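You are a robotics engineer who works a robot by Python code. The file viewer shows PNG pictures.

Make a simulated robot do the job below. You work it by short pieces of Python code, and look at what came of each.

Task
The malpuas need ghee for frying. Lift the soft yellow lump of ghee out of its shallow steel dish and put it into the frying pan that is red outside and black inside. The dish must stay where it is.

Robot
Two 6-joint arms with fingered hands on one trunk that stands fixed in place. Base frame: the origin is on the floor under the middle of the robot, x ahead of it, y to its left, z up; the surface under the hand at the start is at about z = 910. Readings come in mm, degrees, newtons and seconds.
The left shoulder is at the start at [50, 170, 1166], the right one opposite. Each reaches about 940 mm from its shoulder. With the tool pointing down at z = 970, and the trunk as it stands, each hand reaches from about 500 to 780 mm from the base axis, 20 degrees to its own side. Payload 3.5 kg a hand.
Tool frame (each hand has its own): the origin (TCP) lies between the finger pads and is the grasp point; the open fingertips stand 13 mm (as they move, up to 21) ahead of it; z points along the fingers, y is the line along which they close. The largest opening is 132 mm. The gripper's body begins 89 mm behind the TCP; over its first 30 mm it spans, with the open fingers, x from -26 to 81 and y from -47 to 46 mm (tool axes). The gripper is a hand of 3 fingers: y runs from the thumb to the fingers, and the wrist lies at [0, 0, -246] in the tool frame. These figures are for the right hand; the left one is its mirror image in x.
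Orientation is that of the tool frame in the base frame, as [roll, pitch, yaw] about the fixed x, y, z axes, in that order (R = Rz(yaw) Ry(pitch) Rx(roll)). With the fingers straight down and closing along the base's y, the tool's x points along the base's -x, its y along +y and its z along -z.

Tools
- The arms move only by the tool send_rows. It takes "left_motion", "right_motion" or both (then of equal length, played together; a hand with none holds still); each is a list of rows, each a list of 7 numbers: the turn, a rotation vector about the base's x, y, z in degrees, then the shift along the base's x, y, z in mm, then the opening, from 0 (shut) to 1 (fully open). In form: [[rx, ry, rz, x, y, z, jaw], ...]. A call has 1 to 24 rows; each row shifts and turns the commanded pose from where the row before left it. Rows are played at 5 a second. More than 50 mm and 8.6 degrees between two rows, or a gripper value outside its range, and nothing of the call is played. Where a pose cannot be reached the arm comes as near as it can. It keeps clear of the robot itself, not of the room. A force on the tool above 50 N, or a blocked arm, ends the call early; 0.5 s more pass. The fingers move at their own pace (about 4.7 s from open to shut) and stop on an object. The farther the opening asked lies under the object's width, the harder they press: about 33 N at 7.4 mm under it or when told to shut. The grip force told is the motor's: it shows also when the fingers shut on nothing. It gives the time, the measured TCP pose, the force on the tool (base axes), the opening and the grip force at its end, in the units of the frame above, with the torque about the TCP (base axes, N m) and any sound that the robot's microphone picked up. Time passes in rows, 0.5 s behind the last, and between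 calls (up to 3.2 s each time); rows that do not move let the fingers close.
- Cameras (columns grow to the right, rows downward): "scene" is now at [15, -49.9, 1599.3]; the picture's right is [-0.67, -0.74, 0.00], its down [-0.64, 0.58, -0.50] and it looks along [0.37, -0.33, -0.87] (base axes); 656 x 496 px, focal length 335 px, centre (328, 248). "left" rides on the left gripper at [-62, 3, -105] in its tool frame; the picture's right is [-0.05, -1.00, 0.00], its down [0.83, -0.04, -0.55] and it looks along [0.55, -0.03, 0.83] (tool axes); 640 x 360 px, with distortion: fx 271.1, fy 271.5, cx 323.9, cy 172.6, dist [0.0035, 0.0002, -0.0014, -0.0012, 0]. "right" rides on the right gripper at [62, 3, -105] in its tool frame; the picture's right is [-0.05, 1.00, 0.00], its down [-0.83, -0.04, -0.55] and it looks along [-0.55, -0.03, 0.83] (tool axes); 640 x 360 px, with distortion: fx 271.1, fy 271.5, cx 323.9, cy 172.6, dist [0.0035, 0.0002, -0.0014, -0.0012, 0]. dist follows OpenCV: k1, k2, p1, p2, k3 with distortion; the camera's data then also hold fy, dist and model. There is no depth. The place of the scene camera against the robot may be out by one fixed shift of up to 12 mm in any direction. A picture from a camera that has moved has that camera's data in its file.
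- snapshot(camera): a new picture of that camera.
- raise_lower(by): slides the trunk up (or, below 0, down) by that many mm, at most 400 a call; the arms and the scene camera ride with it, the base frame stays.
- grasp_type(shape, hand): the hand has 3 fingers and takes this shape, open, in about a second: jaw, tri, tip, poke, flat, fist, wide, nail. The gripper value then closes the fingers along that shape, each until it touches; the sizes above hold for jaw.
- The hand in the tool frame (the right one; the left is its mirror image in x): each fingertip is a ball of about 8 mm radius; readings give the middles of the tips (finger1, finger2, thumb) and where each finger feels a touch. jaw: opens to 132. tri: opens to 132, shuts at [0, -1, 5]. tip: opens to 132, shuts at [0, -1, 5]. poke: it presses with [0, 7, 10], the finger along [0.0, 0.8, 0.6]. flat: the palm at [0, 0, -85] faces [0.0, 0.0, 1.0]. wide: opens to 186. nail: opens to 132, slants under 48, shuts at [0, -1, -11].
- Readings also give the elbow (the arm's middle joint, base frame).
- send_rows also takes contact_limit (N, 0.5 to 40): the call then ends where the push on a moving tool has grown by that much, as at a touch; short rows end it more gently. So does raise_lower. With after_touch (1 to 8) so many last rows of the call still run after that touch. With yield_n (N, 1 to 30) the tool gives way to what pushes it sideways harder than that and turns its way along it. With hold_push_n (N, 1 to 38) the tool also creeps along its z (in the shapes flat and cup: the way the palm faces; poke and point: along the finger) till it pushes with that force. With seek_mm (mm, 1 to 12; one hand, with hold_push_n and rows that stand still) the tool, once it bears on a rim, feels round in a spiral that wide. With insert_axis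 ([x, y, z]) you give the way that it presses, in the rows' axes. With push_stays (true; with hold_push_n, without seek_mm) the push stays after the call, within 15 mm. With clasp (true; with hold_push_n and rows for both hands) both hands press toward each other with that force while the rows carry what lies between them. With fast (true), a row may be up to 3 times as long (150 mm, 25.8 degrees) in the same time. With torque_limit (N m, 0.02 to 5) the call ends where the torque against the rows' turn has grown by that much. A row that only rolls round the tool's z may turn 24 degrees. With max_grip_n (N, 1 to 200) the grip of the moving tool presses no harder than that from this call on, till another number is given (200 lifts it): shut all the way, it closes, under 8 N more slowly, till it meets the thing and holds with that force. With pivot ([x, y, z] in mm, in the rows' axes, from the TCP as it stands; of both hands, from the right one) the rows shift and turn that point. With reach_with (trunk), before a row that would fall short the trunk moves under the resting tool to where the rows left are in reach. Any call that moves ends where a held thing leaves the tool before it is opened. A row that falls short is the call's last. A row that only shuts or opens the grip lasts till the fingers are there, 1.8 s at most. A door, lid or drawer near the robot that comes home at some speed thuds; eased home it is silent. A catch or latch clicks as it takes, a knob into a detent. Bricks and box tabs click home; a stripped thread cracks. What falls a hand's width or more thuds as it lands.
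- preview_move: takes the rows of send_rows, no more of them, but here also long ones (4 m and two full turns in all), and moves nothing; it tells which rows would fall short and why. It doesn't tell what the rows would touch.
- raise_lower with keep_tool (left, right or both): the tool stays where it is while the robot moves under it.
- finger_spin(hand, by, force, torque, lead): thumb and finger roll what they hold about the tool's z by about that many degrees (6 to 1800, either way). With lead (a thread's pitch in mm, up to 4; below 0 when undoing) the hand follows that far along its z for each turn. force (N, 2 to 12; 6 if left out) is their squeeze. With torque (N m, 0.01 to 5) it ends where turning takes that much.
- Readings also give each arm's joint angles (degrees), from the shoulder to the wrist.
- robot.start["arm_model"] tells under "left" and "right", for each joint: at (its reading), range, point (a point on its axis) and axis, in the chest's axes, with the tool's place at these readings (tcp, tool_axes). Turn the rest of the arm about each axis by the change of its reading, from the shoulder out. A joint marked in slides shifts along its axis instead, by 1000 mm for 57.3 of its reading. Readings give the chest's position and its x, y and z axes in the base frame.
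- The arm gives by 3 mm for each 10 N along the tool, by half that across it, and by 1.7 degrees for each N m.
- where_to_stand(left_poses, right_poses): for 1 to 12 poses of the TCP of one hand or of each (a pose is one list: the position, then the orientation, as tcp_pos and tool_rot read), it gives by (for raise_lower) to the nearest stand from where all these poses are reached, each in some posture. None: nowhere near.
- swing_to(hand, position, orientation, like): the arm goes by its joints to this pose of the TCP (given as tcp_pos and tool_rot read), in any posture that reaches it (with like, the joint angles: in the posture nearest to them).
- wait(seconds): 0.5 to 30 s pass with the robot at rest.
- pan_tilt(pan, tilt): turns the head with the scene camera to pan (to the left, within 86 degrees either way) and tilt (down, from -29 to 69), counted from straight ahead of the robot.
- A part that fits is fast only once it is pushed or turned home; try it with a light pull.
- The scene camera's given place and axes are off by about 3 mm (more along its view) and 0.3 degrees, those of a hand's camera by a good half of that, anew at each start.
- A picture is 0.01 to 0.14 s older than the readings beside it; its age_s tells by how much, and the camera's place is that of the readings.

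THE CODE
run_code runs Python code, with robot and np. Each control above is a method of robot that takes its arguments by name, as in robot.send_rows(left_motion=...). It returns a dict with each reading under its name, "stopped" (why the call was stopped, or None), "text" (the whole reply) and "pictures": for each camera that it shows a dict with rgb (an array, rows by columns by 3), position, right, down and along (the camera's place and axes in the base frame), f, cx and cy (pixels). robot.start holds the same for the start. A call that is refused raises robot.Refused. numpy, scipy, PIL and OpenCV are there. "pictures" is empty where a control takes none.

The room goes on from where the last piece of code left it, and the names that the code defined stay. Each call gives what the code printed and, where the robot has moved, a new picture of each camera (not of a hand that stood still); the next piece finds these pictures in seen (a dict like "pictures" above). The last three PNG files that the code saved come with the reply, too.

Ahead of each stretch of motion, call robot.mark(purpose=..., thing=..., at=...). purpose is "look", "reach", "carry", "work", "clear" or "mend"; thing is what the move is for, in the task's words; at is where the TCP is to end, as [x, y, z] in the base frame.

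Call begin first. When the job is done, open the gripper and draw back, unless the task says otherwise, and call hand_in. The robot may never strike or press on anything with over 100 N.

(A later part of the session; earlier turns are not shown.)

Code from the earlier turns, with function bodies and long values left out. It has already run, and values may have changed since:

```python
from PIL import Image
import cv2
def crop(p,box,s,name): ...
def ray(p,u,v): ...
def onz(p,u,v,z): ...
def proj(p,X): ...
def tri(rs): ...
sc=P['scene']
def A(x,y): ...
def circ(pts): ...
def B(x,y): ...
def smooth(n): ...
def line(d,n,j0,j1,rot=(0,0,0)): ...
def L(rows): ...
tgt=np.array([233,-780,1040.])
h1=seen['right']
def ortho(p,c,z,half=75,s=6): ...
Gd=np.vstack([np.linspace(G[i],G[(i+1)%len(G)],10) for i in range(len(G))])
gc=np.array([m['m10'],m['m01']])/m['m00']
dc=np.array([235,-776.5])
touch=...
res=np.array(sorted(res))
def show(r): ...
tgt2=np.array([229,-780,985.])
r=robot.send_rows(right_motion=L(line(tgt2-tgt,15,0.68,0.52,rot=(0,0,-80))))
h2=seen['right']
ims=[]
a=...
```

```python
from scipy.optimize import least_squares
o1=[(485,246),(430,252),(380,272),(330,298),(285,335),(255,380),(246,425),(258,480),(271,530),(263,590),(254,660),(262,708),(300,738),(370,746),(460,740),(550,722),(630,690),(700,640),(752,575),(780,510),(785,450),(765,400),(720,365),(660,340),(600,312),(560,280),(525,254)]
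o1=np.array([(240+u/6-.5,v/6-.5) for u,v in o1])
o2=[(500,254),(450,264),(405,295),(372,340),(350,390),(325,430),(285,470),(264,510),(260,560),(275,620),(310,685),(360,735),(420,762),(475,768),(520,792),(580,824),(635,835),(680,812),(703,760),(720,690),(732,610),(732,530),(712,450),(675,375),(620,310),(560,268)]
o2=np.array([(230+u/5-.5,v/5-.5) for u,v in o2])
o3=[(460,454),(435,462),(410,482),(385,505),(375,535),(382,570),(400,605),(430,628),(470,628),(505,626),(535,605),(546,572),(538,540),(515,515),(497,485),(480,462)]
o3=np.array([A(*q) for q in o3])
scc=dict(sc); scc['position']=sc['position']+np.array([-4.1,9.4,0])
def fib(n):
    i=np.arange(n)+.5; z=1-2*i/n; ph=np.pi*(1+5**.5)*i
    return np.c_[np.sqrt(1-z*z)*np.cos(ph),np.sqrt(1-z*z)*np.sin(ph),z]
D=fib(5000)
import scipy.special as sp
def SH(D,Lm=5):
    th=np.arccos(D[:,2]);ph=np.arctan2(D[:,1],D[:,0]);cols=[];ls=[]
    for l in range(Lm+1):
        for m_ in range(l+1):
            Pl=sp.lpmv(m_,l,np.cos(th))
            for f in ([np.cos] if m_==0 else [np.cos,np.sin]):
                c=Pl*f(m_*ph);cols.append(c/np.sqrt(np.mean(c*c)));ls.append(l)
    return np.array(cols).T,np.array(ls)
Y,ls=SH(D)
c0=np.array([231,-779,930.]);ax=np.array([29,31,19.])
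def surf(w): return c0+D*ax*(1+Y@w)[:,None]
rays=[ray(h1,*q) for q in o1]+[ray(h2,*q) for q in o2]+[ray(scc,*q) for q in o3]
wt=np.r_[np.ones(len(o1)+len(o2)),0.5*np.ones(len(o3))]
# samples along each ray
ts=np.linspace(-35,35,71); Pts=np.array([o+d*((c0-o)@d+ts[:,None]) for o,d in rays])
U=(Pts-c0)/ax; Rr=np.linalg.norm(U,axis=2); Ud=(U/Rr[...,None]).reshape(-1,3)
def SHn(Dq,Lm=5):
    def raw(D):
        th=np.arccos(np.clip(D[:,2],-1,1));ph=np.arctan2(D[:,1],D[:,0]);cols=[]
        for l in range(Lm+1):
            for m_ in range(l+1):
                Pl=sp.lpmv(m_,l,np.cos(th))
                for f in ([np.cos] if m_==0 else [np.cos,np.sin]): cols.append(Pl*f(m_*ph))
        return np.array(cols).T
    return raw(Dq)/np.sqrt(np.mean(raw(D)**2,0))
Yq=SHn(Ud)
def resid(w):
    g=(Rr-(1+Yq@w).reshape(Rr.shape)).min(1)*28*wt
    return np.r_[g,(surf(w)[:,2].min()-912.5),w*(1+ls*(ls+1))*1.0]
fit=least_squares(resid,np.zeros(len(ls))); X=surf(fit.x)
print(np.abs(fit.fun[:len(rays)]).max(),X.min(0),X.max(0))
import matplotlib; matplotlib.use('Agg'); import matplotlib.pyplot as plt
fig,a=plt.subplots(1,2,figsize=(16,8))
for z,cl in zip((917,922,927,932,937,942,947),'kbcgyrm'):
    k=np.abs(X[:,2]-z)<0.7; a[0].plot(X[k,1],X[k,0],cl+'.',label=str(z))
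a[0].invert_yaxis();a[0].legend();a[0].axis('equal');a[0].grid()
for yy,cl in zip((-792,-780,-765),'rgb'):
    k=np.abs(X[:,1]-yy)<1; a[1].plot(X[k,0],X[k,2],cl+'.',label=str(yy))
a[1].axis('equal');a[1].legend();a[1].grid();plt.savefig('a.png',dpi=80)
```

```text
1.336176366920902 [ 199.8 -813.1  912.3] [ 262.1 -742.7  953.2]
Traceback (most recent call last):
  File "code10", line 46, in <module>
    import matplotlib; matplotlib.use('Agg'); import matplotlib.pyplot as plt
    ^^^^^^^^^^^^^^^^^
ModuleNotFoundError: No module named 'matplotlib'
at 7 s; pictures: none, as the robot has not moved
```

```python
im=np.full((900,1800,3),255,np.uint8)
cols=[(0,0,0),(0,0,255),(0,200,200),(0,160,0),(200,180,0),(255,0,0),(255,0,255)]
for k in range(-50,51,10):
    q=450+k*8
    cv2.line(im,(q,0),(q,900),(220,220,220));cv2.line(im,(0,q),(1800,q),(220,220,220));cv2.line(im,(q+900,0),(q+900,900),(220,220,220))
    cv2.putText(im,str(-780+k),(q,12),0,.45,(0,0,0));cv2.putText(im,str(230+k),(0,q),0,.45,(0,0,0))
    cv2.putText(im,str(230+k),(q+900,12),0,.45,(0,0,0));cv2.putText(im,str(930-k),(900,q),0,.45,(0,0,0))
for z,cl in zip((917,922,927,932,937,942,947),cols):
    for p in X[np.abs(X[:,2]-z)<0.7]: cv2.circle(im,(int(450+(p[1]+780)*8),int(450+(p[0]-230)*8)),2,cl,-1)
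for R_ in (43.5,52.5): cv2.circle(im,(int(450+3.5*8),int(450+5*8)),int(R_*8),(120,120,120))
for yy,cl in zip((-792,-780,-765),[(255,0,0),(0,160,0),(0,0,255)]):
    for p in X[np.abs(X[:,1]-yy)<1]: cv2.circle(im,(int(1350+(p[0]-230)*8),int(450-(p[2]-930)*8)),2,cl,-1)
Image.fromarray(im).save('a.png')
```

```text
at 7 s; pictures: a.png
```

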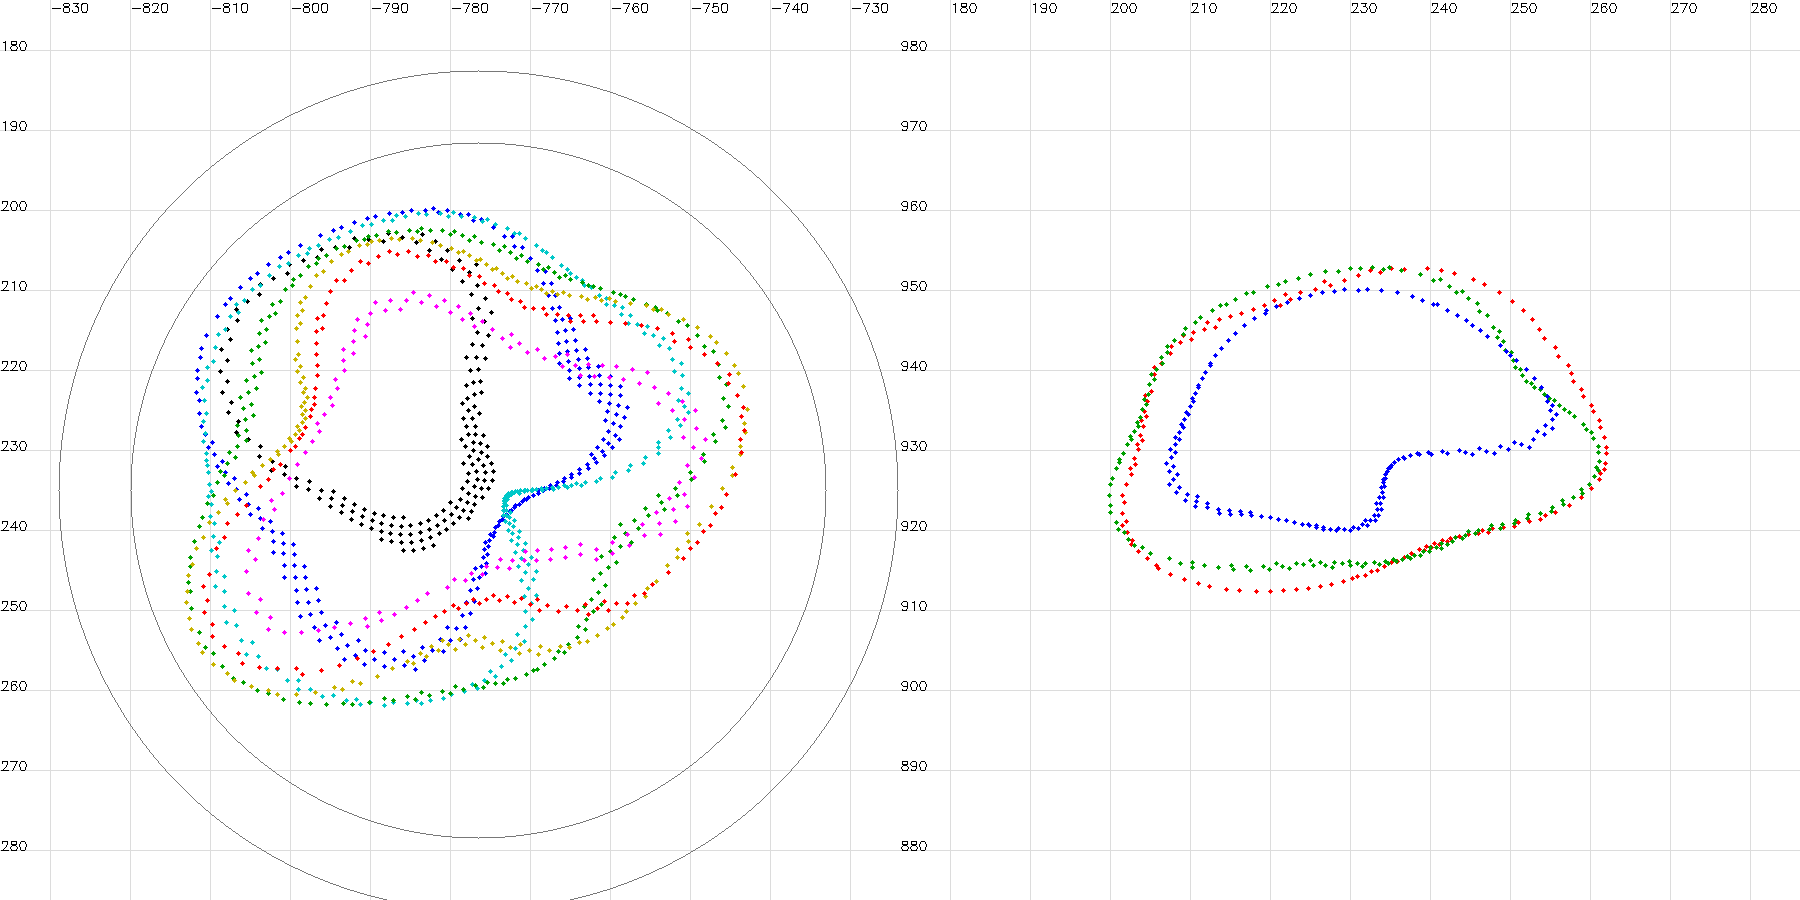

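```python
def orthof(p,z,c=(230,-780),half=45,s=3):
    xs=np.arange(-half*s,half*s)/s
    YY,XX=np.meshgrid(c[1]+xs,c[0]+xs)
    uv=proj(p,np.c_[XX.ravel(),YY.ravel(),np.full(XX.size,z)]).astype(np.float32)
    return cv2.remap(p['rgb'].astype(np.float32),uv[:,0].reshape(XX.shape),uv[:,1].reshape(XX.shape),cv2.INTER_CUBIC)
def feat(im):
    lin=(np.clip(im,1,255)/255)**2.2
    f=(lin[...,1]-lin[...,2])/np.maximum(lin[...,0]-lin[...,2],1e-3)
    mk=((im[...,0]>125)&(im[...,0]-im[...,2]>70)).astype(np.float32); mk=cv2.erode(mk,np.ones((5,5)))
    g=lambda s:cv2.GaussianBlur(f*mk,(0,0),s)/np.maximum(cv2.GaussianBlur(mk,(0,0),s),1e-3)
    return (g(2.5)-g(14))*mk,mk
rowsI=[]
for p in (h1,h2):
    f,mk=feat(orthof(p,942)); rowsI.append(np.clip(128+f/f[mk>0].std()*45,0,255).astype(np.uint8))
Image.fromarray(np.hstack(rowsI)).resize((1620,810),Image.BICUBIC).save('a.png')
zs=np.arange(920,962,1.);C=[]
for z in zs:
    f1,m1=feat(orthof(h1,z));f2,m2=feat(orthof(h2,z))
    g=lambda a:cv2.GaussianBlur(a,(0,0),12)
    C.append(g(f1*f2)/np.sqrt(g(f1*f1)*g(f2*f2)+1e-14)*m1*m2)
C=np.array(C)
print('     ',*['%7d'%y for y in range(-806,-745,6)])
for x in range(203,262,5):
    print(x,*['%4d/%2d'%(zs[C[:,(x-185)*3,(y+825)*3].argmax()],99*C[:,(x-185)*3,(y+825)*3].max()) for y in range(-806,-745,6)])
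```

```text
-806    -800    -794    -788    -782    -776    -770    -764    -758    -752    -746
203  920/ 0  920/ 0  920/ 0  929/40  924/48  920/48  920/ 0  920/ 0  920/ 0  920/ 0  920/ 0
208  920/ 0  920/ 0  926/31  942/49  943/58  942/55  942/46  949/37  920/ 0  920/ 0  920/ 0
213  920/ 0  935/50  937/33  940/56  942/72  945/73  944/53  934/56  956/55  920/ 0  920/ 0
218  929/ 0  938/49  939/41  956/43  942/58  947/55  957/58  956/66  954/69  950/45  948/61
223  926/ 0  940/61  941/46  956/38  954/67  955/75  956/74  955/82  953/83  951/59  944/67
228  921/ 5  939/44  944/29  949/36  952/72  954/81  956/80  955/86  953/88  953/72  943/55
233  924/ 0  933/26  950/45  952/50  953/67  955/81  956/82  954/86  952/82  953/71  944/30
238  939/48  946/40  951/51  952/57  952/58  954/67  953/74  951/81  951/75  951/61  920/ 0
243  941/56  955/47  954/47  951/37  952/42  952/58  951/68  948/77  948/76  920/ 0  920/ 0
248  938/38  955/67  929/30  938/ 3  945/ 7  949/46  949/58  948/68  920/ 0  920/ 0  920/ 0
253  920/ 0  920/ 0  920/ 0  928/ 0  936/11  944/28  944/33  920/ 0  920/ 0  920/ 0  920/ 0
258  920/ 0  920/ 0  920/ 0  923/ 0  935/58  934/42  920/ 0  920/ 0  920/ 0  920/ 0  920/ 0
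at 7 s; pictures: a.png
```

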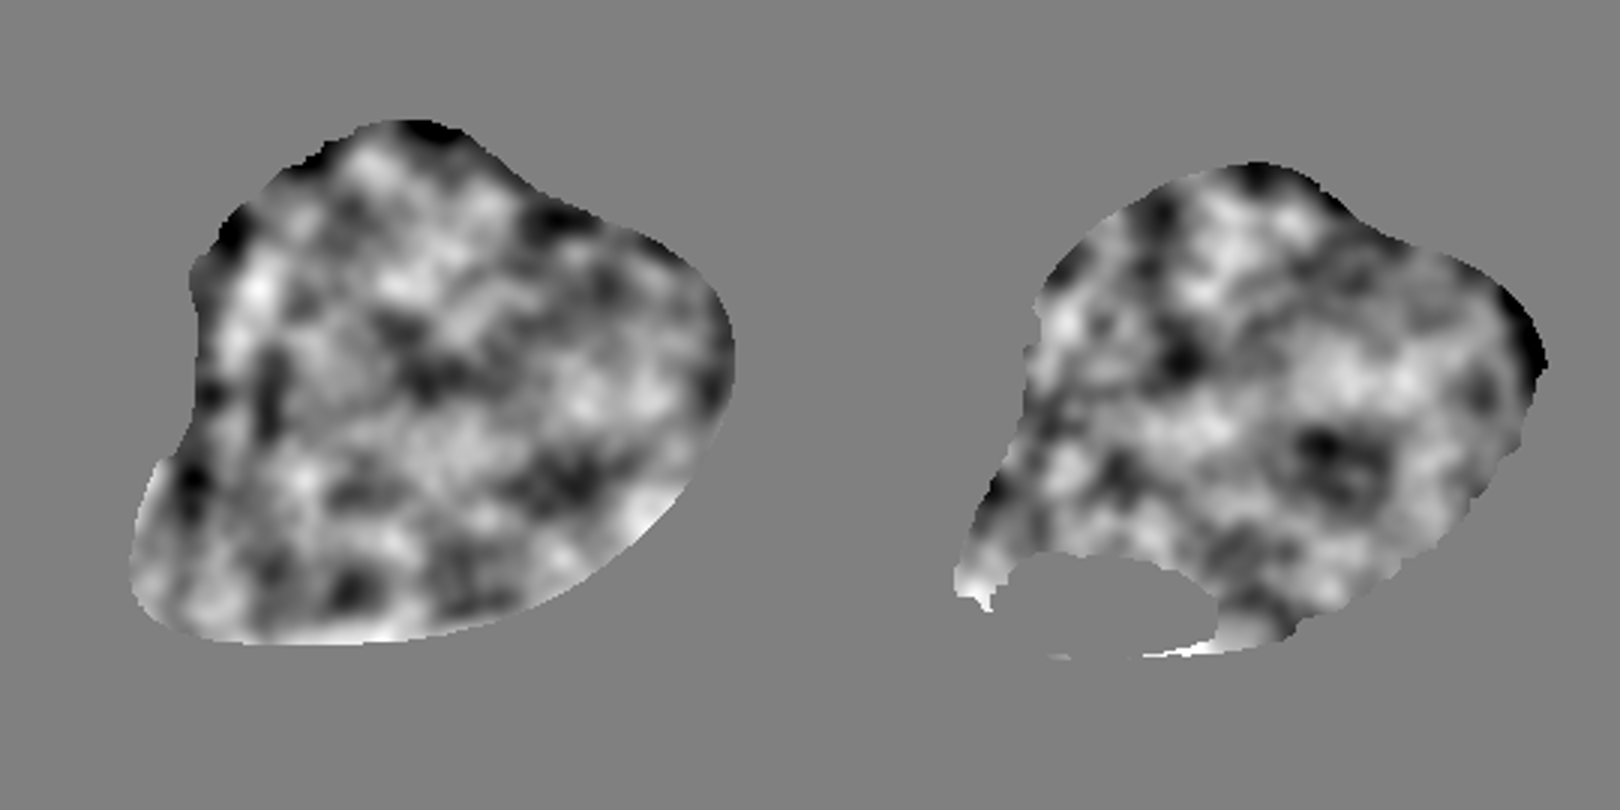

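```python
ey=np.array([np.cos(np.radians(10)),np.sin(np.radians(10)),0]); ex=np.array([-ey[1],ey[0],0])
def Wp(al,z,lat=-2.3): return np.array([235,-776.5,z])+al*ey+lat*ex
cur=np.array(r['right_tcp_pos'])
robot.mark(purpose="reach",thing="lump of ghee",at=Wp(-0.3,937).tolist())
r=robot.send_rows(right_motion=L(line(Wp(-3.4,946)-cur,8,0.477,0.477)),contact_limit=3)
show(r)
```

```text
stopped stopped in row 8 (right hand): the force on the tool changed by as much as was asked; the commanded pose now lies on the row's line, as far along as the tool got
clock 9.4
right_tcp_pos [231.2, -780.2, 950.7]
right_tool_rot [-179.5, 0.0, 100.2]
right_force [0.0, 0.1, 0.9]
right_wrist_torque [-0.04, 0.07, 0.02]
right_finger_gap 62.3
right_grasp_force 0.1
right_fingertips [[11.7, 39.5, 4.6], [-11.9, 38.8, 4.5], [0.0, -40.6, 3.9]]
['right_grasp_force: 0.1', 'right_shape: jaw', 'right_touch: [-, -, [-0.1, -44.3, 13.5]]', 'right_joint angles: [73.4, 92.9, 0.0, 12.4, -0.2, -93.0, -83.6]', 'right_elbow: [203.5, -683.0, 1195.7]', "right joints allow a turn about the tool's z of: [250.0, -80.0]", "stopped in row 8 (right hand): the force on the tool changed by as much as was asked; the commanded pose now lies on the row's line, as far along as the tool got"]
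at 9 s; pictures: scene, right
```

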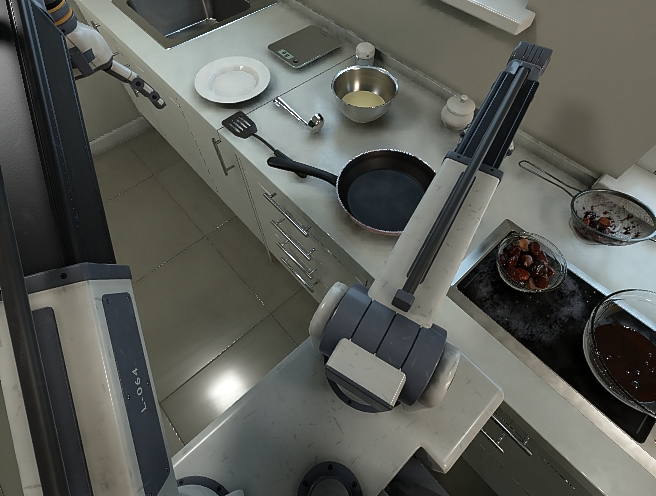

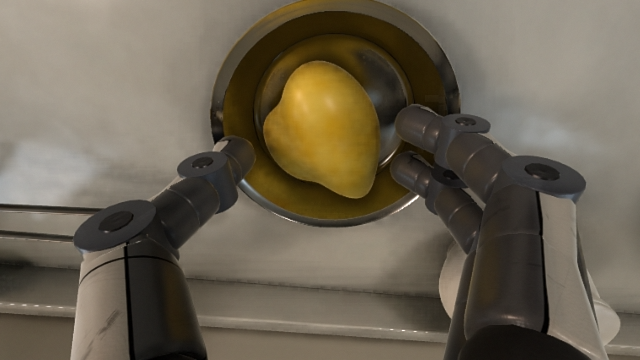

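```python
from scipy.spatial.transform import Rotation as Rot
h3=seen['right']
crop(h3,(190,0,490,240),4,'a.png')
def tips(r):
    R=Rot.from_euler('xyz',r['right_tool_rot'],degrees=True)
    return np.array(r['right_tcp_pos'])+R.apply(r['right_fingertips'])
print(tips(r),h3['position'])
Image.fromarray(np.hstack([ortho(h2,(230,-780),940),ortho(h3,(230,-780),940)])).save('b.png')
Image.fromarray(np.hstack([ortho(h2,(230,-780),930),ortho(h3,(230,-780),930)])).save('c.png')
print(proj(h3,tips(r)))
```

```text
[[ 268.  -761.7  945.8]
 [ 271.5 -785.   945.9]
 [ 191.2 -787.4  947.2]] [ 223.9 -718.  1057.2]
[[411.  124.4]
 [403.5 169.3]
 [236.9 156.8]]
at 9 s; pictures: a.png, b.png, c.png
```

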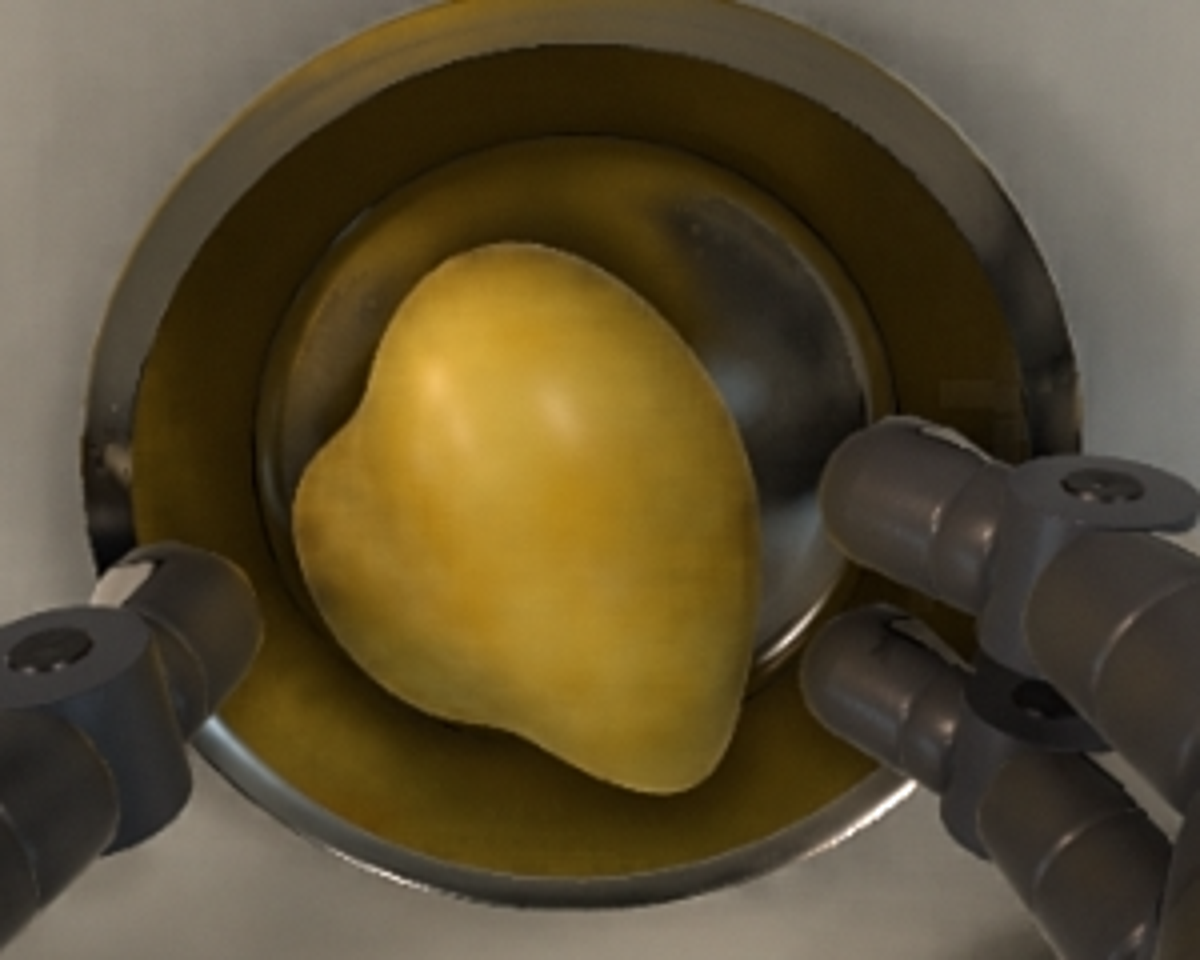

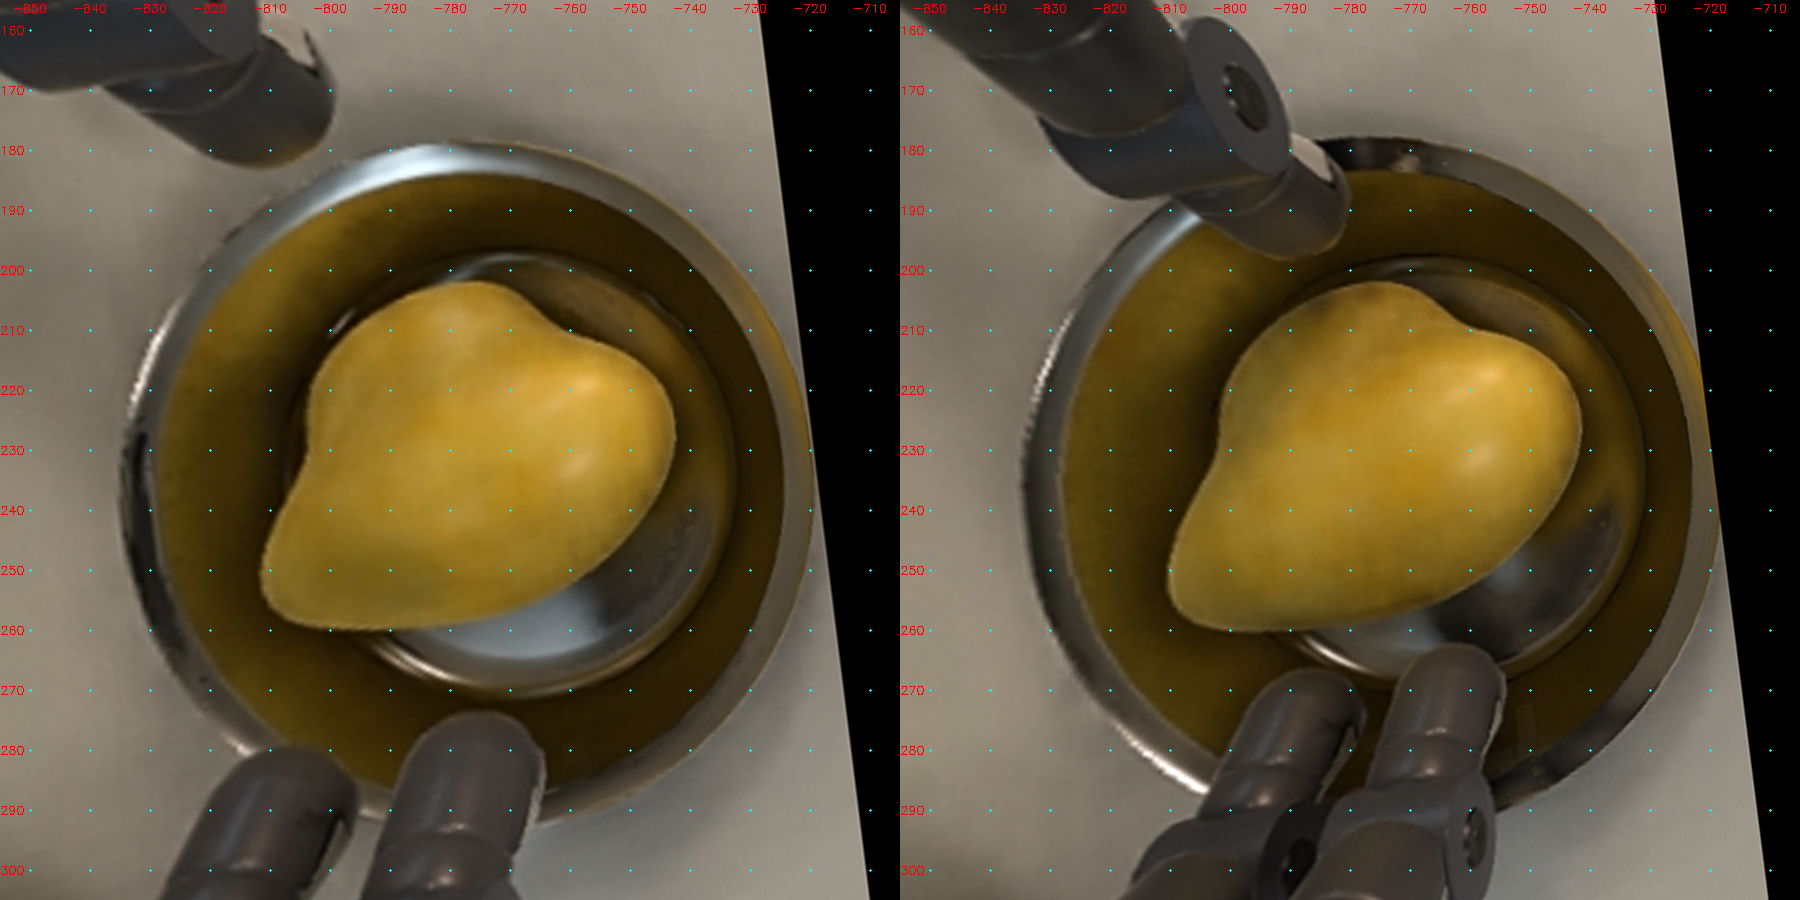

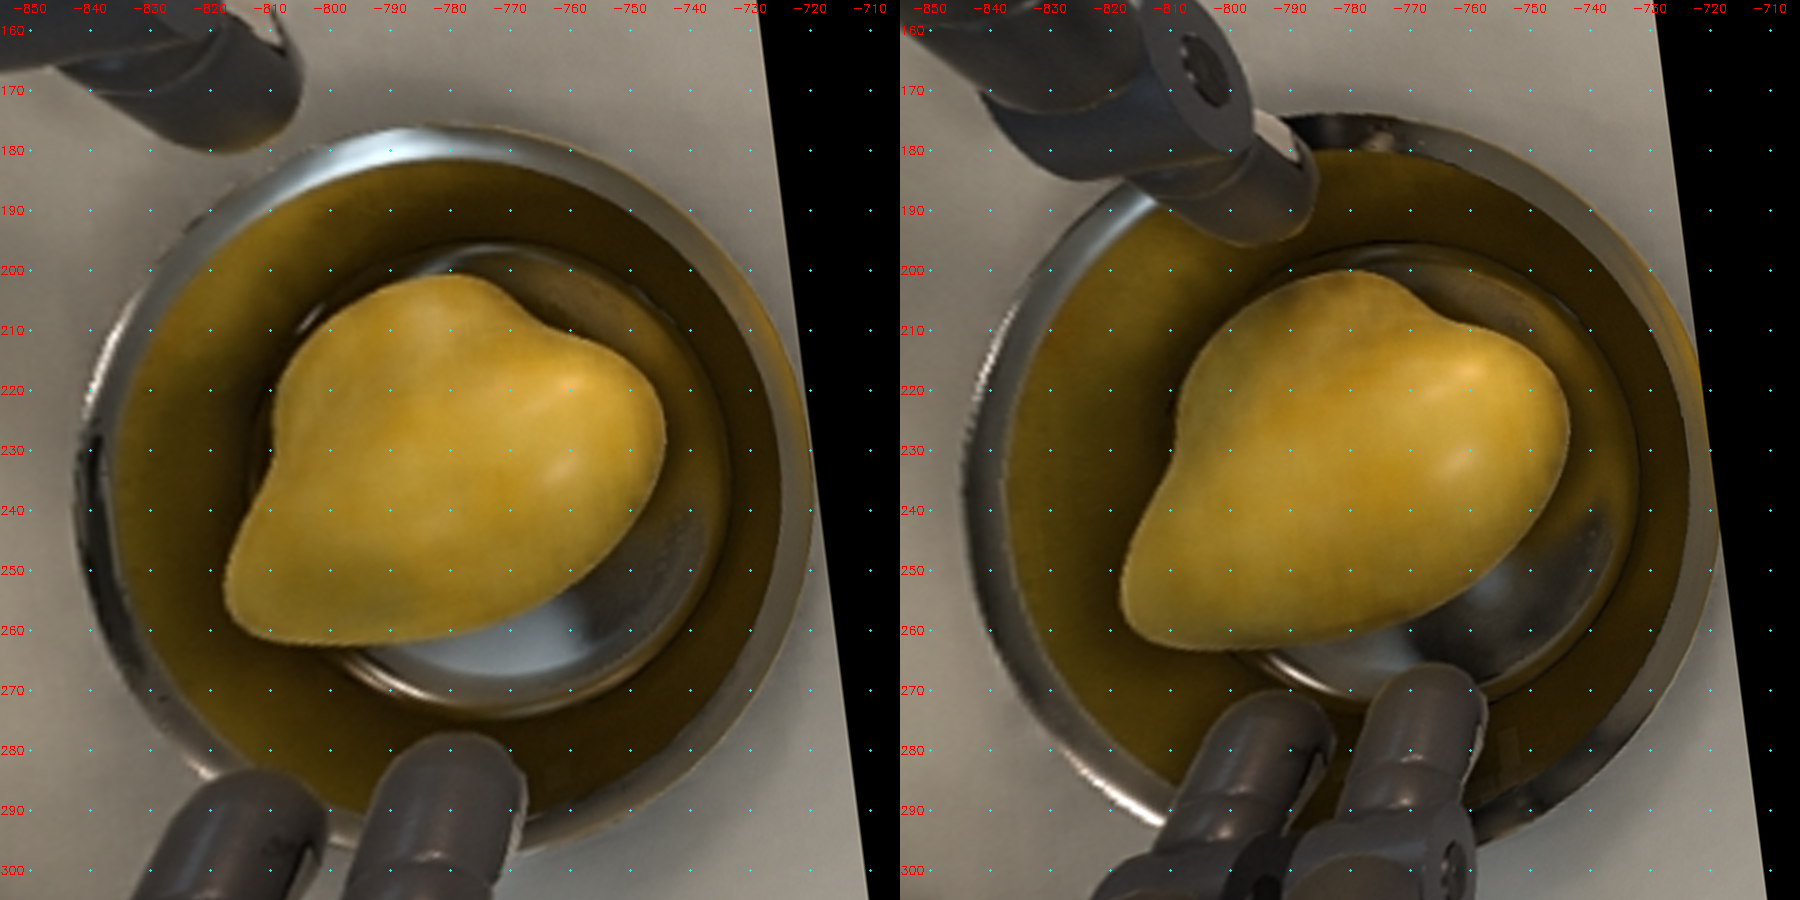

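```python
def row(al,dz,j,lat=0): 
    d=al*ey+lat*ex; return [0,0,0,d[0],d[1],dz,j]
j=0.441
rows=[row(2.0,0,j),row(1.0,-2,j),row(0.4,-3,j),row(1.2,-1.5,j),row(0.8,-1.2,j),row(-0.5,-1.8,j),row(-0.5,-1.5,j)]
r=robot.send_rows(right_motion=L(rows),contact_limit=3,max_grip_n=4)
show(r); print(tips(r))
h4=robot.snapshot(camera='right')['pictures']['right']
crop(h4,(190,0,490,240),4,'a.png')
Image.fromarray(np.hstack([ortho(h3,(230,-780),938),ortho(h4,(230,-780),938)])).save('b.png')
```

```text
stopped None
clock 12.1
right_tcp_pos [236.8, -779.7, 939.9]
right_tool_rot [-179.9, 0.0, 100.2]
right_force [0.7, -0.1, 0.2]
right_wrist_torque [-0.01, 0.05, -0.03]
right_finger_gap 57.6
right_grasp_force 0.0
right_fingertips [[12.0, 37.1, 5.4], [-11.9, 37.3, 5.3], [0.1, -37.9, 3.5]]
['right_grasp_force: 0.0', 'right_shape: jaw', 'right_joint angles: [73.0, 91.8, 0.0, 12.4, -0.1, -91.9, -83.2]', 'right_elbow: [205.9, -680.7, 1181.3]', "right joints allow a turn about the tool's z of: [250.0, -90.0]"]
[[ 271.2 -761.3  934.4]
 [ 275.6 -784.8  934.5]
 [ 199.5 -786.3  936.5]]
at 12 s; pictures: scene, right, a.png, b.png
```

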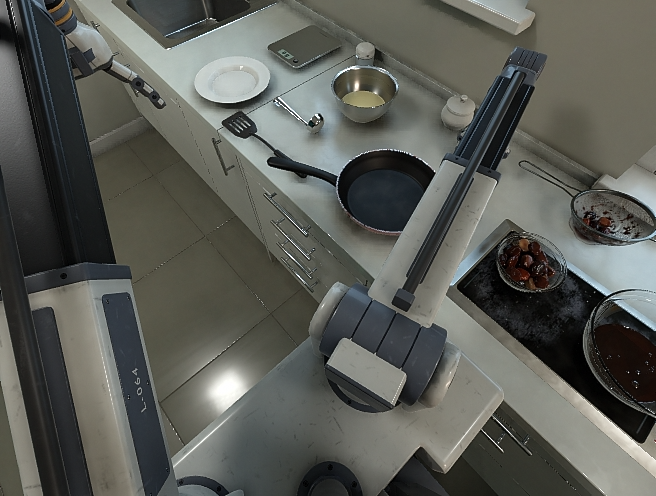

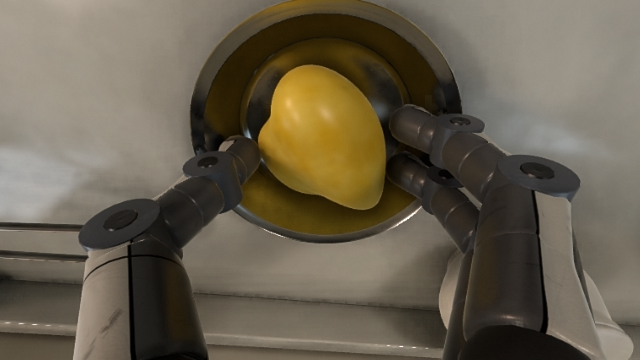

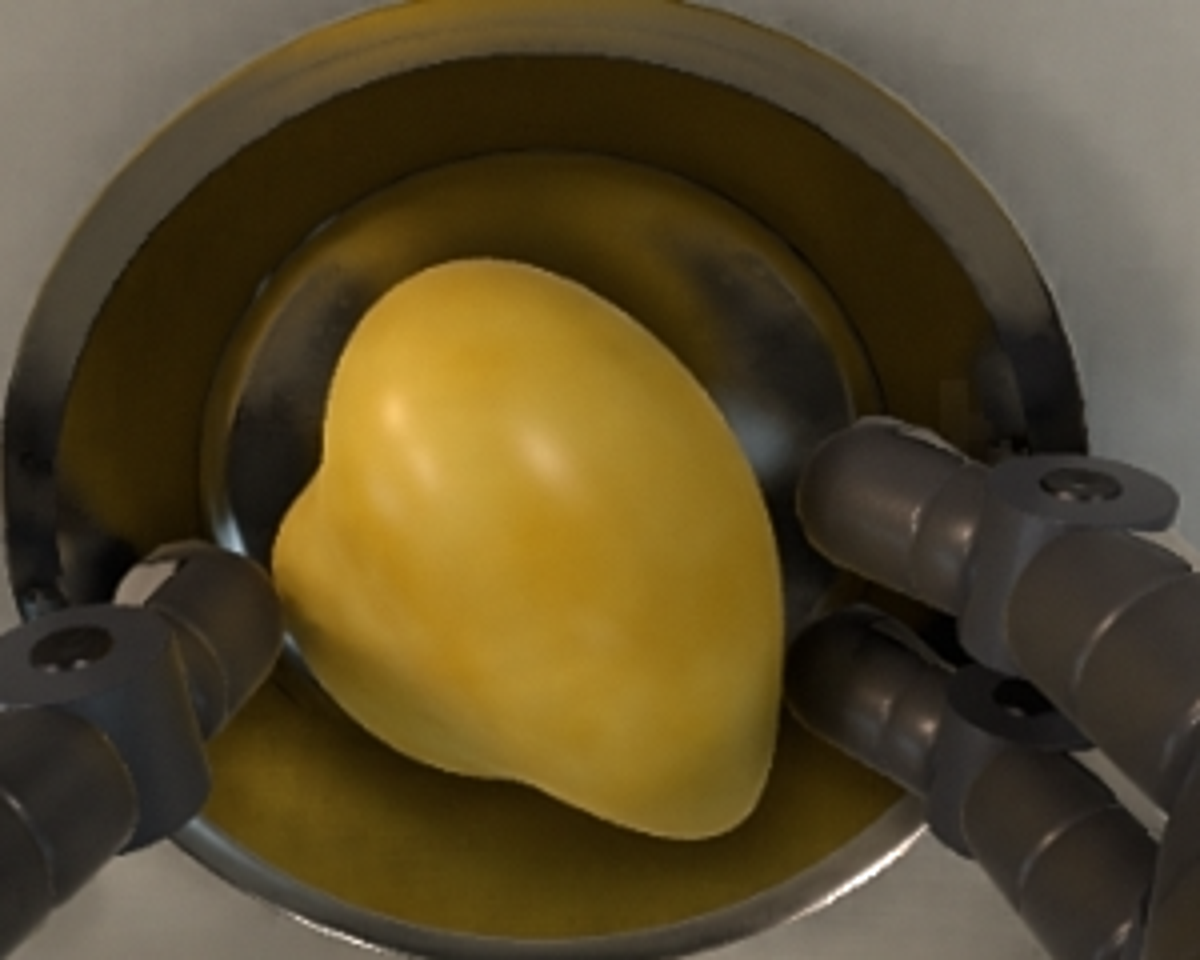

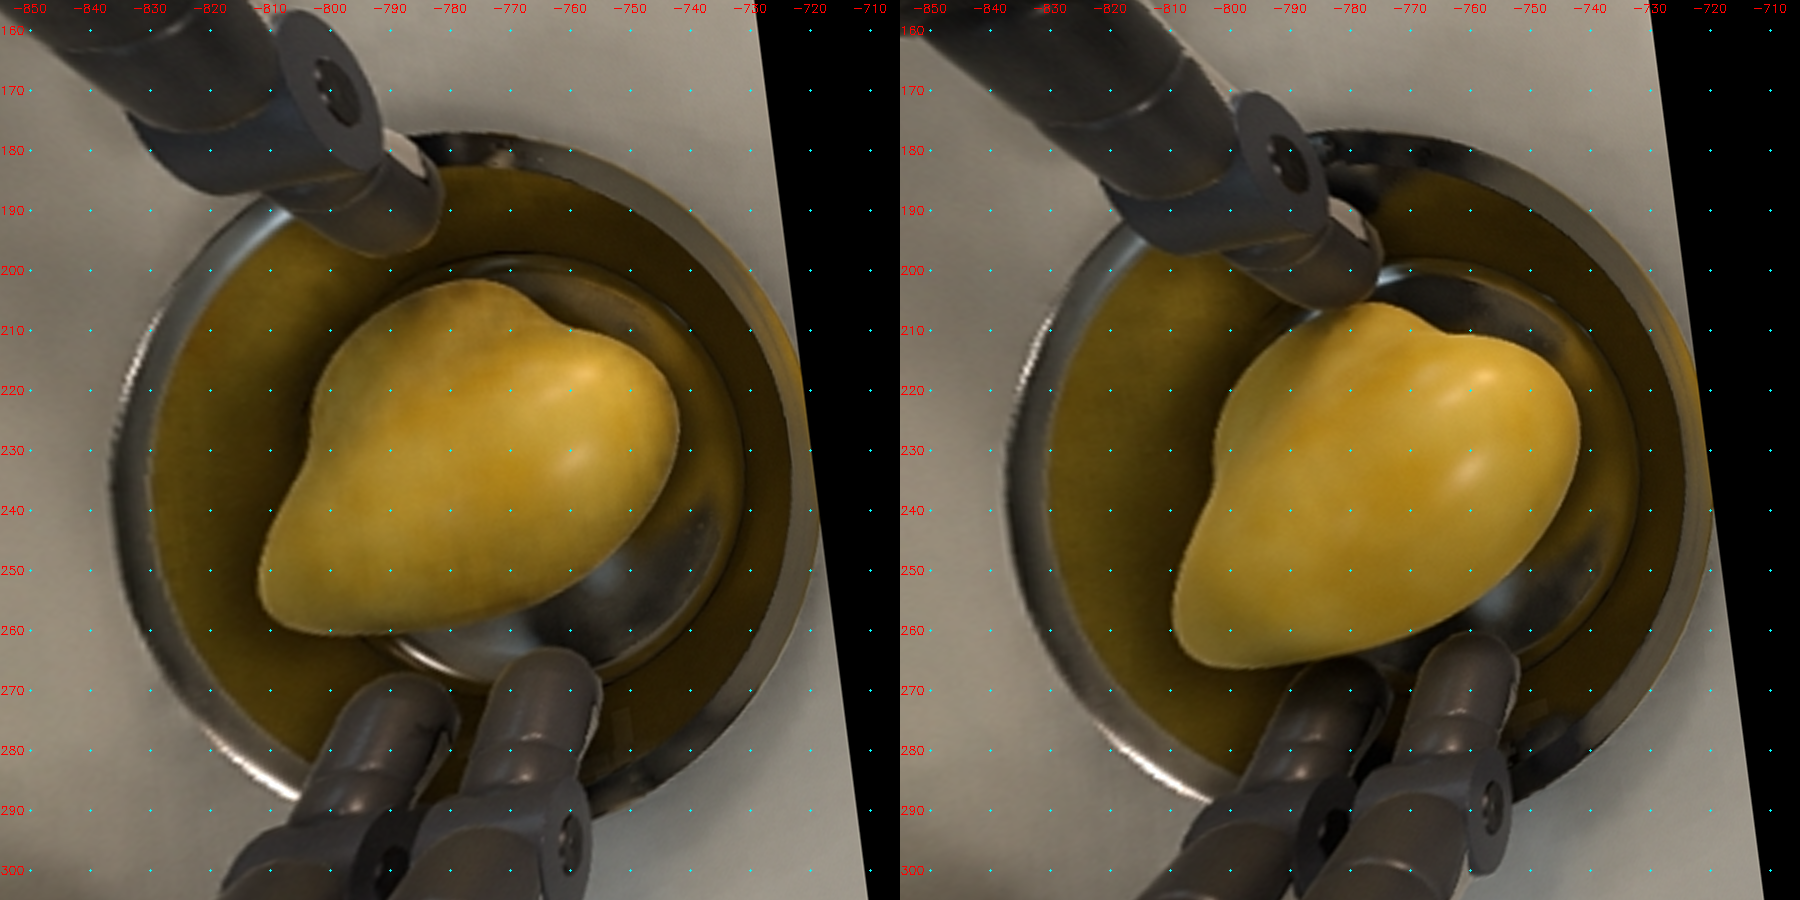

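```python
robot.mark(purpose="reach",thing="lump of ghee",at=[235,-780,935.5])
r=robot.send_rows(right_motion=L([row(-1.1,-2.3,j),row(-0.7,-2.2,j)]),contact_limit=2.5,max_grip_n=4)
show(r); print(tips(r))
r=robot.send_rows(right_motion=L([row(0,0,0)]),max_grip_n=4)
show(r); print(tips(r))
h5=robot.snapshot(camera='right')['pictures']['right']
crop(h5,(180,0,490,260),4,'a.png')
```

```text
stopped stopped in row 2 (right hand): the force on the tool changed by as much as was asked; the commanded pose now lies on the row's line, as far along as the tool got
clock 13.2
right_tcp_pos [234.9, -779.7, 938.2]
right_tool_rot [-179.9, 0.0, 100.2]
right_force [0.3, -0.3, 0.5]
right_wrist_torque [0.01, 0.02, -0.01]
right_finger_gap 57.3
right_grasp_force 0.0
right_fingertips [[12.0, 37.1, 5.4], [-11.9, 37.3, 5.3], [0.4, -37.7, 4.3]]
['right_grasp_force: 0.0', 'right_shape: jaw', 'right_touch: [-, -, [3.9, -45.6, 7.9]]', 'right_joint angles: [73.1, 91.8, 0.0, 12.4, -0.1, -91.8, -83.3]', 'right_elbow: [202.8, -681.5, 1183.6]', "right joints allow a turn about the tool's z of: [250.0, -90.0]", "stopped in row 2 (right hand): the force on the tool changed by as much as was asked; the commanded pose now lies on the row's line, as far along as the tool got"]
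[[ 269.3 -761.3  932.7]
 [ 273.7 -784.8  932.8]
 [ 197.7 -786.   934. ]]
stopped None
clock 17.1
right_tcp_pos [234.1, -780.2, 938.2]
right_tool_rot [-179.8, 0.0, 100.2]
right_force [0.9, 0.5, 1.6]
right_wrist_torque [-0.01, 0.06, 0.03]
right_finger_gap 41.9
right_grasp_force 3.9
right_fingertips [[11.6, 11.2, 5.4], [-12.2, 14.2, 5.4], [-0.5, -51.2, 3.8]]
['right_mean force: [0.75, 0.13, 1.25]', 'right_grasp_force: 3.9', 'right_shape: jaw', 'right_joint angles: [73.1, 91.8, 0.0, 12.4, -0.2, -91.8, -83.3]', 'right_elbow: [207.9, -685.7, 1182.6]', "right joints allow a turn about the tool's z of: [250.0, -90.0]"]
[[ 243.1 -766.8  932.8]
 [ 250.2 -789.7  932.8]
 [ 183.8 -789.8  934.6]]
at 17 s; pictures: scene, right, a.png
```

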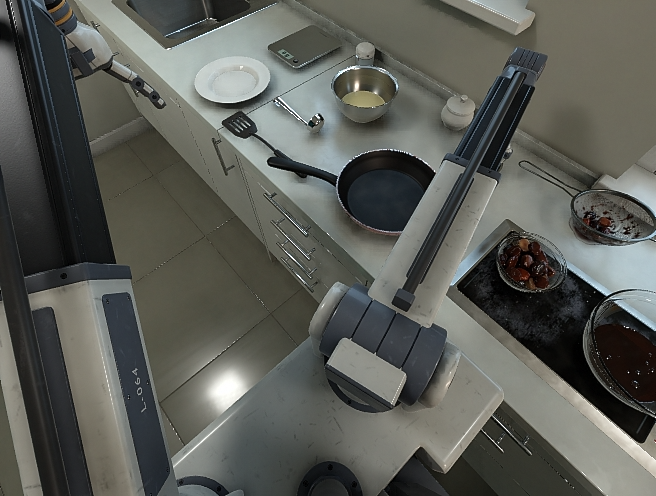

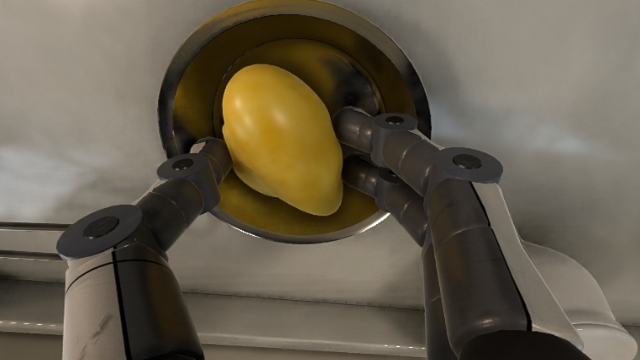

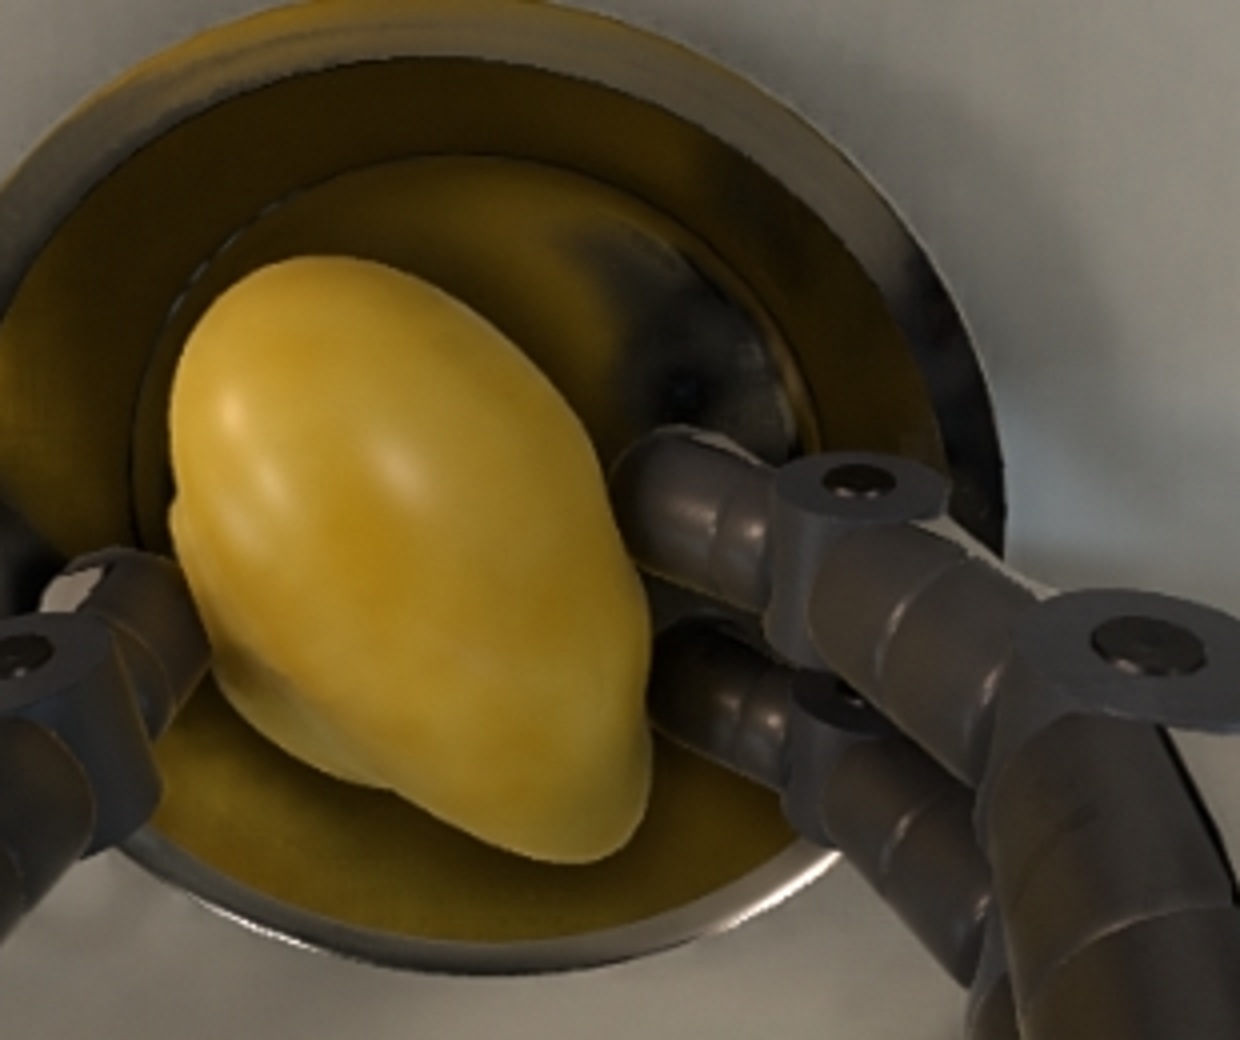

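```python
s=robot.snapshot(camera='right'); h6=s['pictures']['right']; print(s['text'])
Image.fromarray(np.hstack([ortho(h4,(230,-780),940),ortho(h6,(230,-780),940)])).save('b.png')
print(np.abs(h6['rgb'].astype(float)-h5['rgb']).mean())
```

```text
taken
1.8783318865740741
at 17 s; pictures: b.png
```

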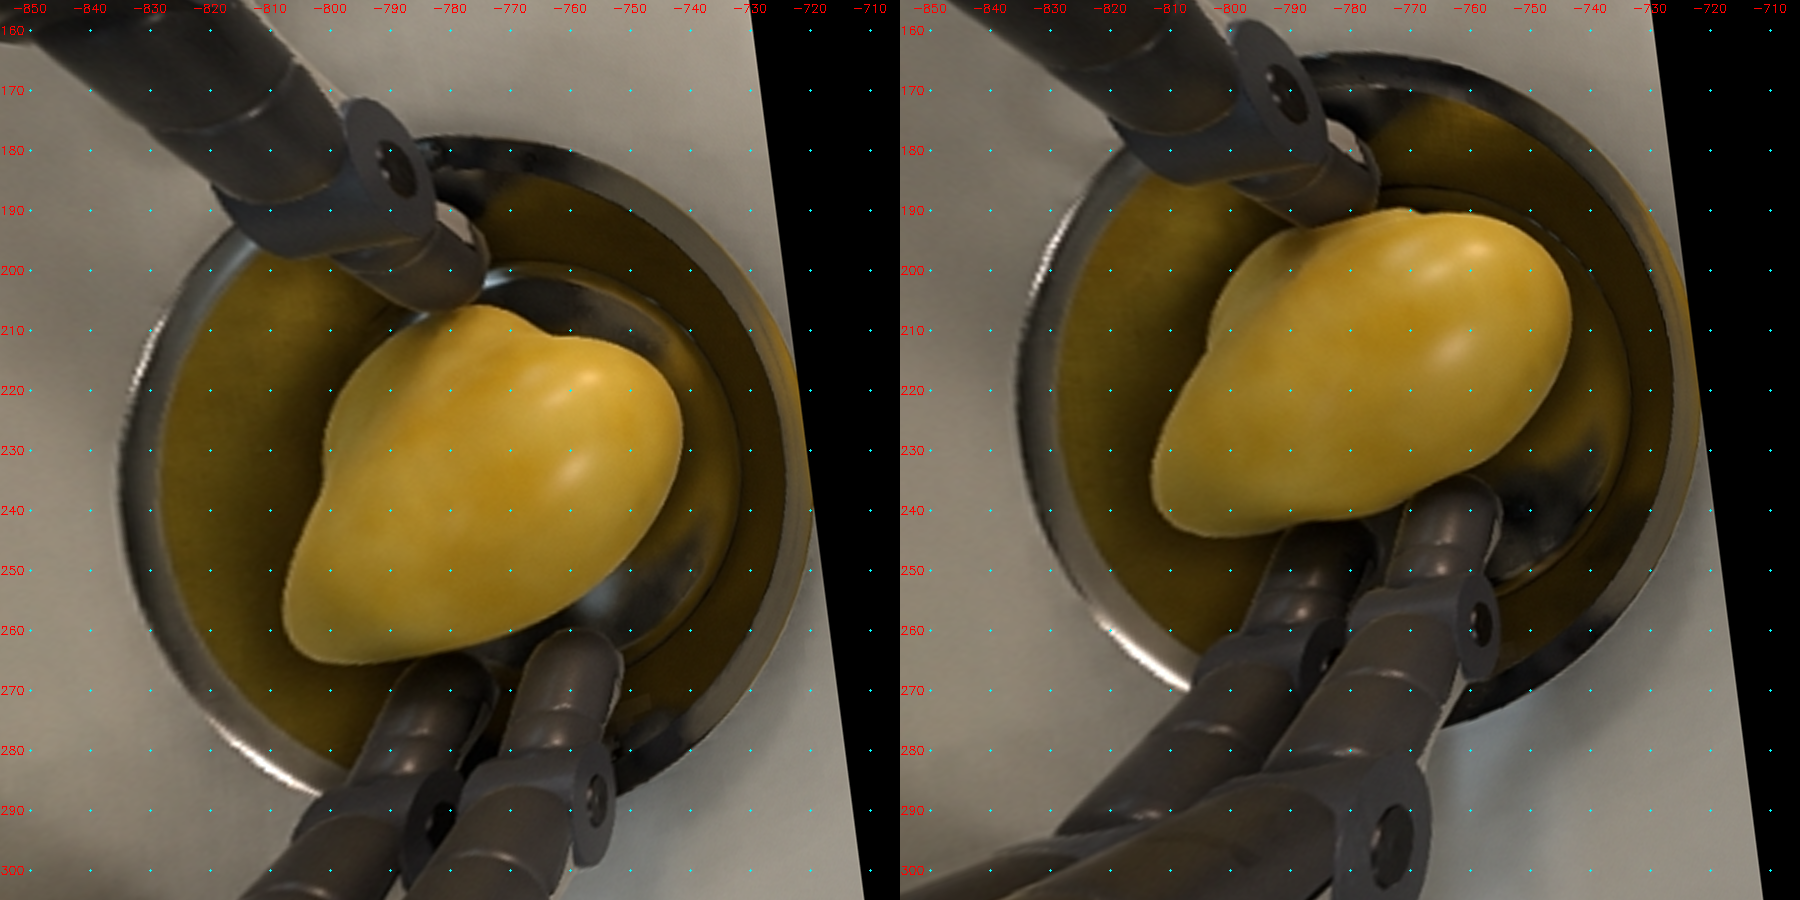

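```python
cur=np.array(r['right_tcp_pos'])
robot.mark(purpose="mend",thing="shallow steel dish",at=(cur+14.5*ey).tolist())
r=robot.send_rows(right_motion=L(line(14.5*ey,5,0,0)),contact_limit=5,max_grip_n=4)
show(r); print(tips(r))
h7=robot.snapshot(camera='right')['pictures']['right']
Image.fromarray(np.hstack([ortho(h2,(230,-780),940),ortho(h7,(230,-780),940)])).save('b.png')
```

```text
stopped None
clock 18.5
right_tcp_pos [248.0, -777.8, 937.4]
right_tool_rot [-179.8, 0.0, 100.2]
right_force [-0.8, 0.0, 2.0]
right_wrist_torque [-0.03, 0.03, -0.04]
right_finger_gap 41.4
right_grasp_force 3.9
right_fingertips [[12.1, 9.8, 6.6], [-12.1, 12.9, 5.3], [-0.7, -50.0, 3.9]]
['right_grasp_force: 3.9', 'right_shape: jaw', 'right_touch: [-, [-11.6, 32.8, -1.7], -]', 'right_joint angles: [71.9, 91.8, 0.0, 12.5, -0.1, -91.8, -82.1]', 'right_elbow: [219.4, -680.4, 1183.4]', "right joints allow a turn about the tool's z of: [250.0, -90.0]"]
[[ 255.5 -764.2  930.8]
 [ 262.8 -787.4  932.1]
 [ 198.9 -787.3  933.7]]
at 18 s; pictures: scene, right, b.png
```

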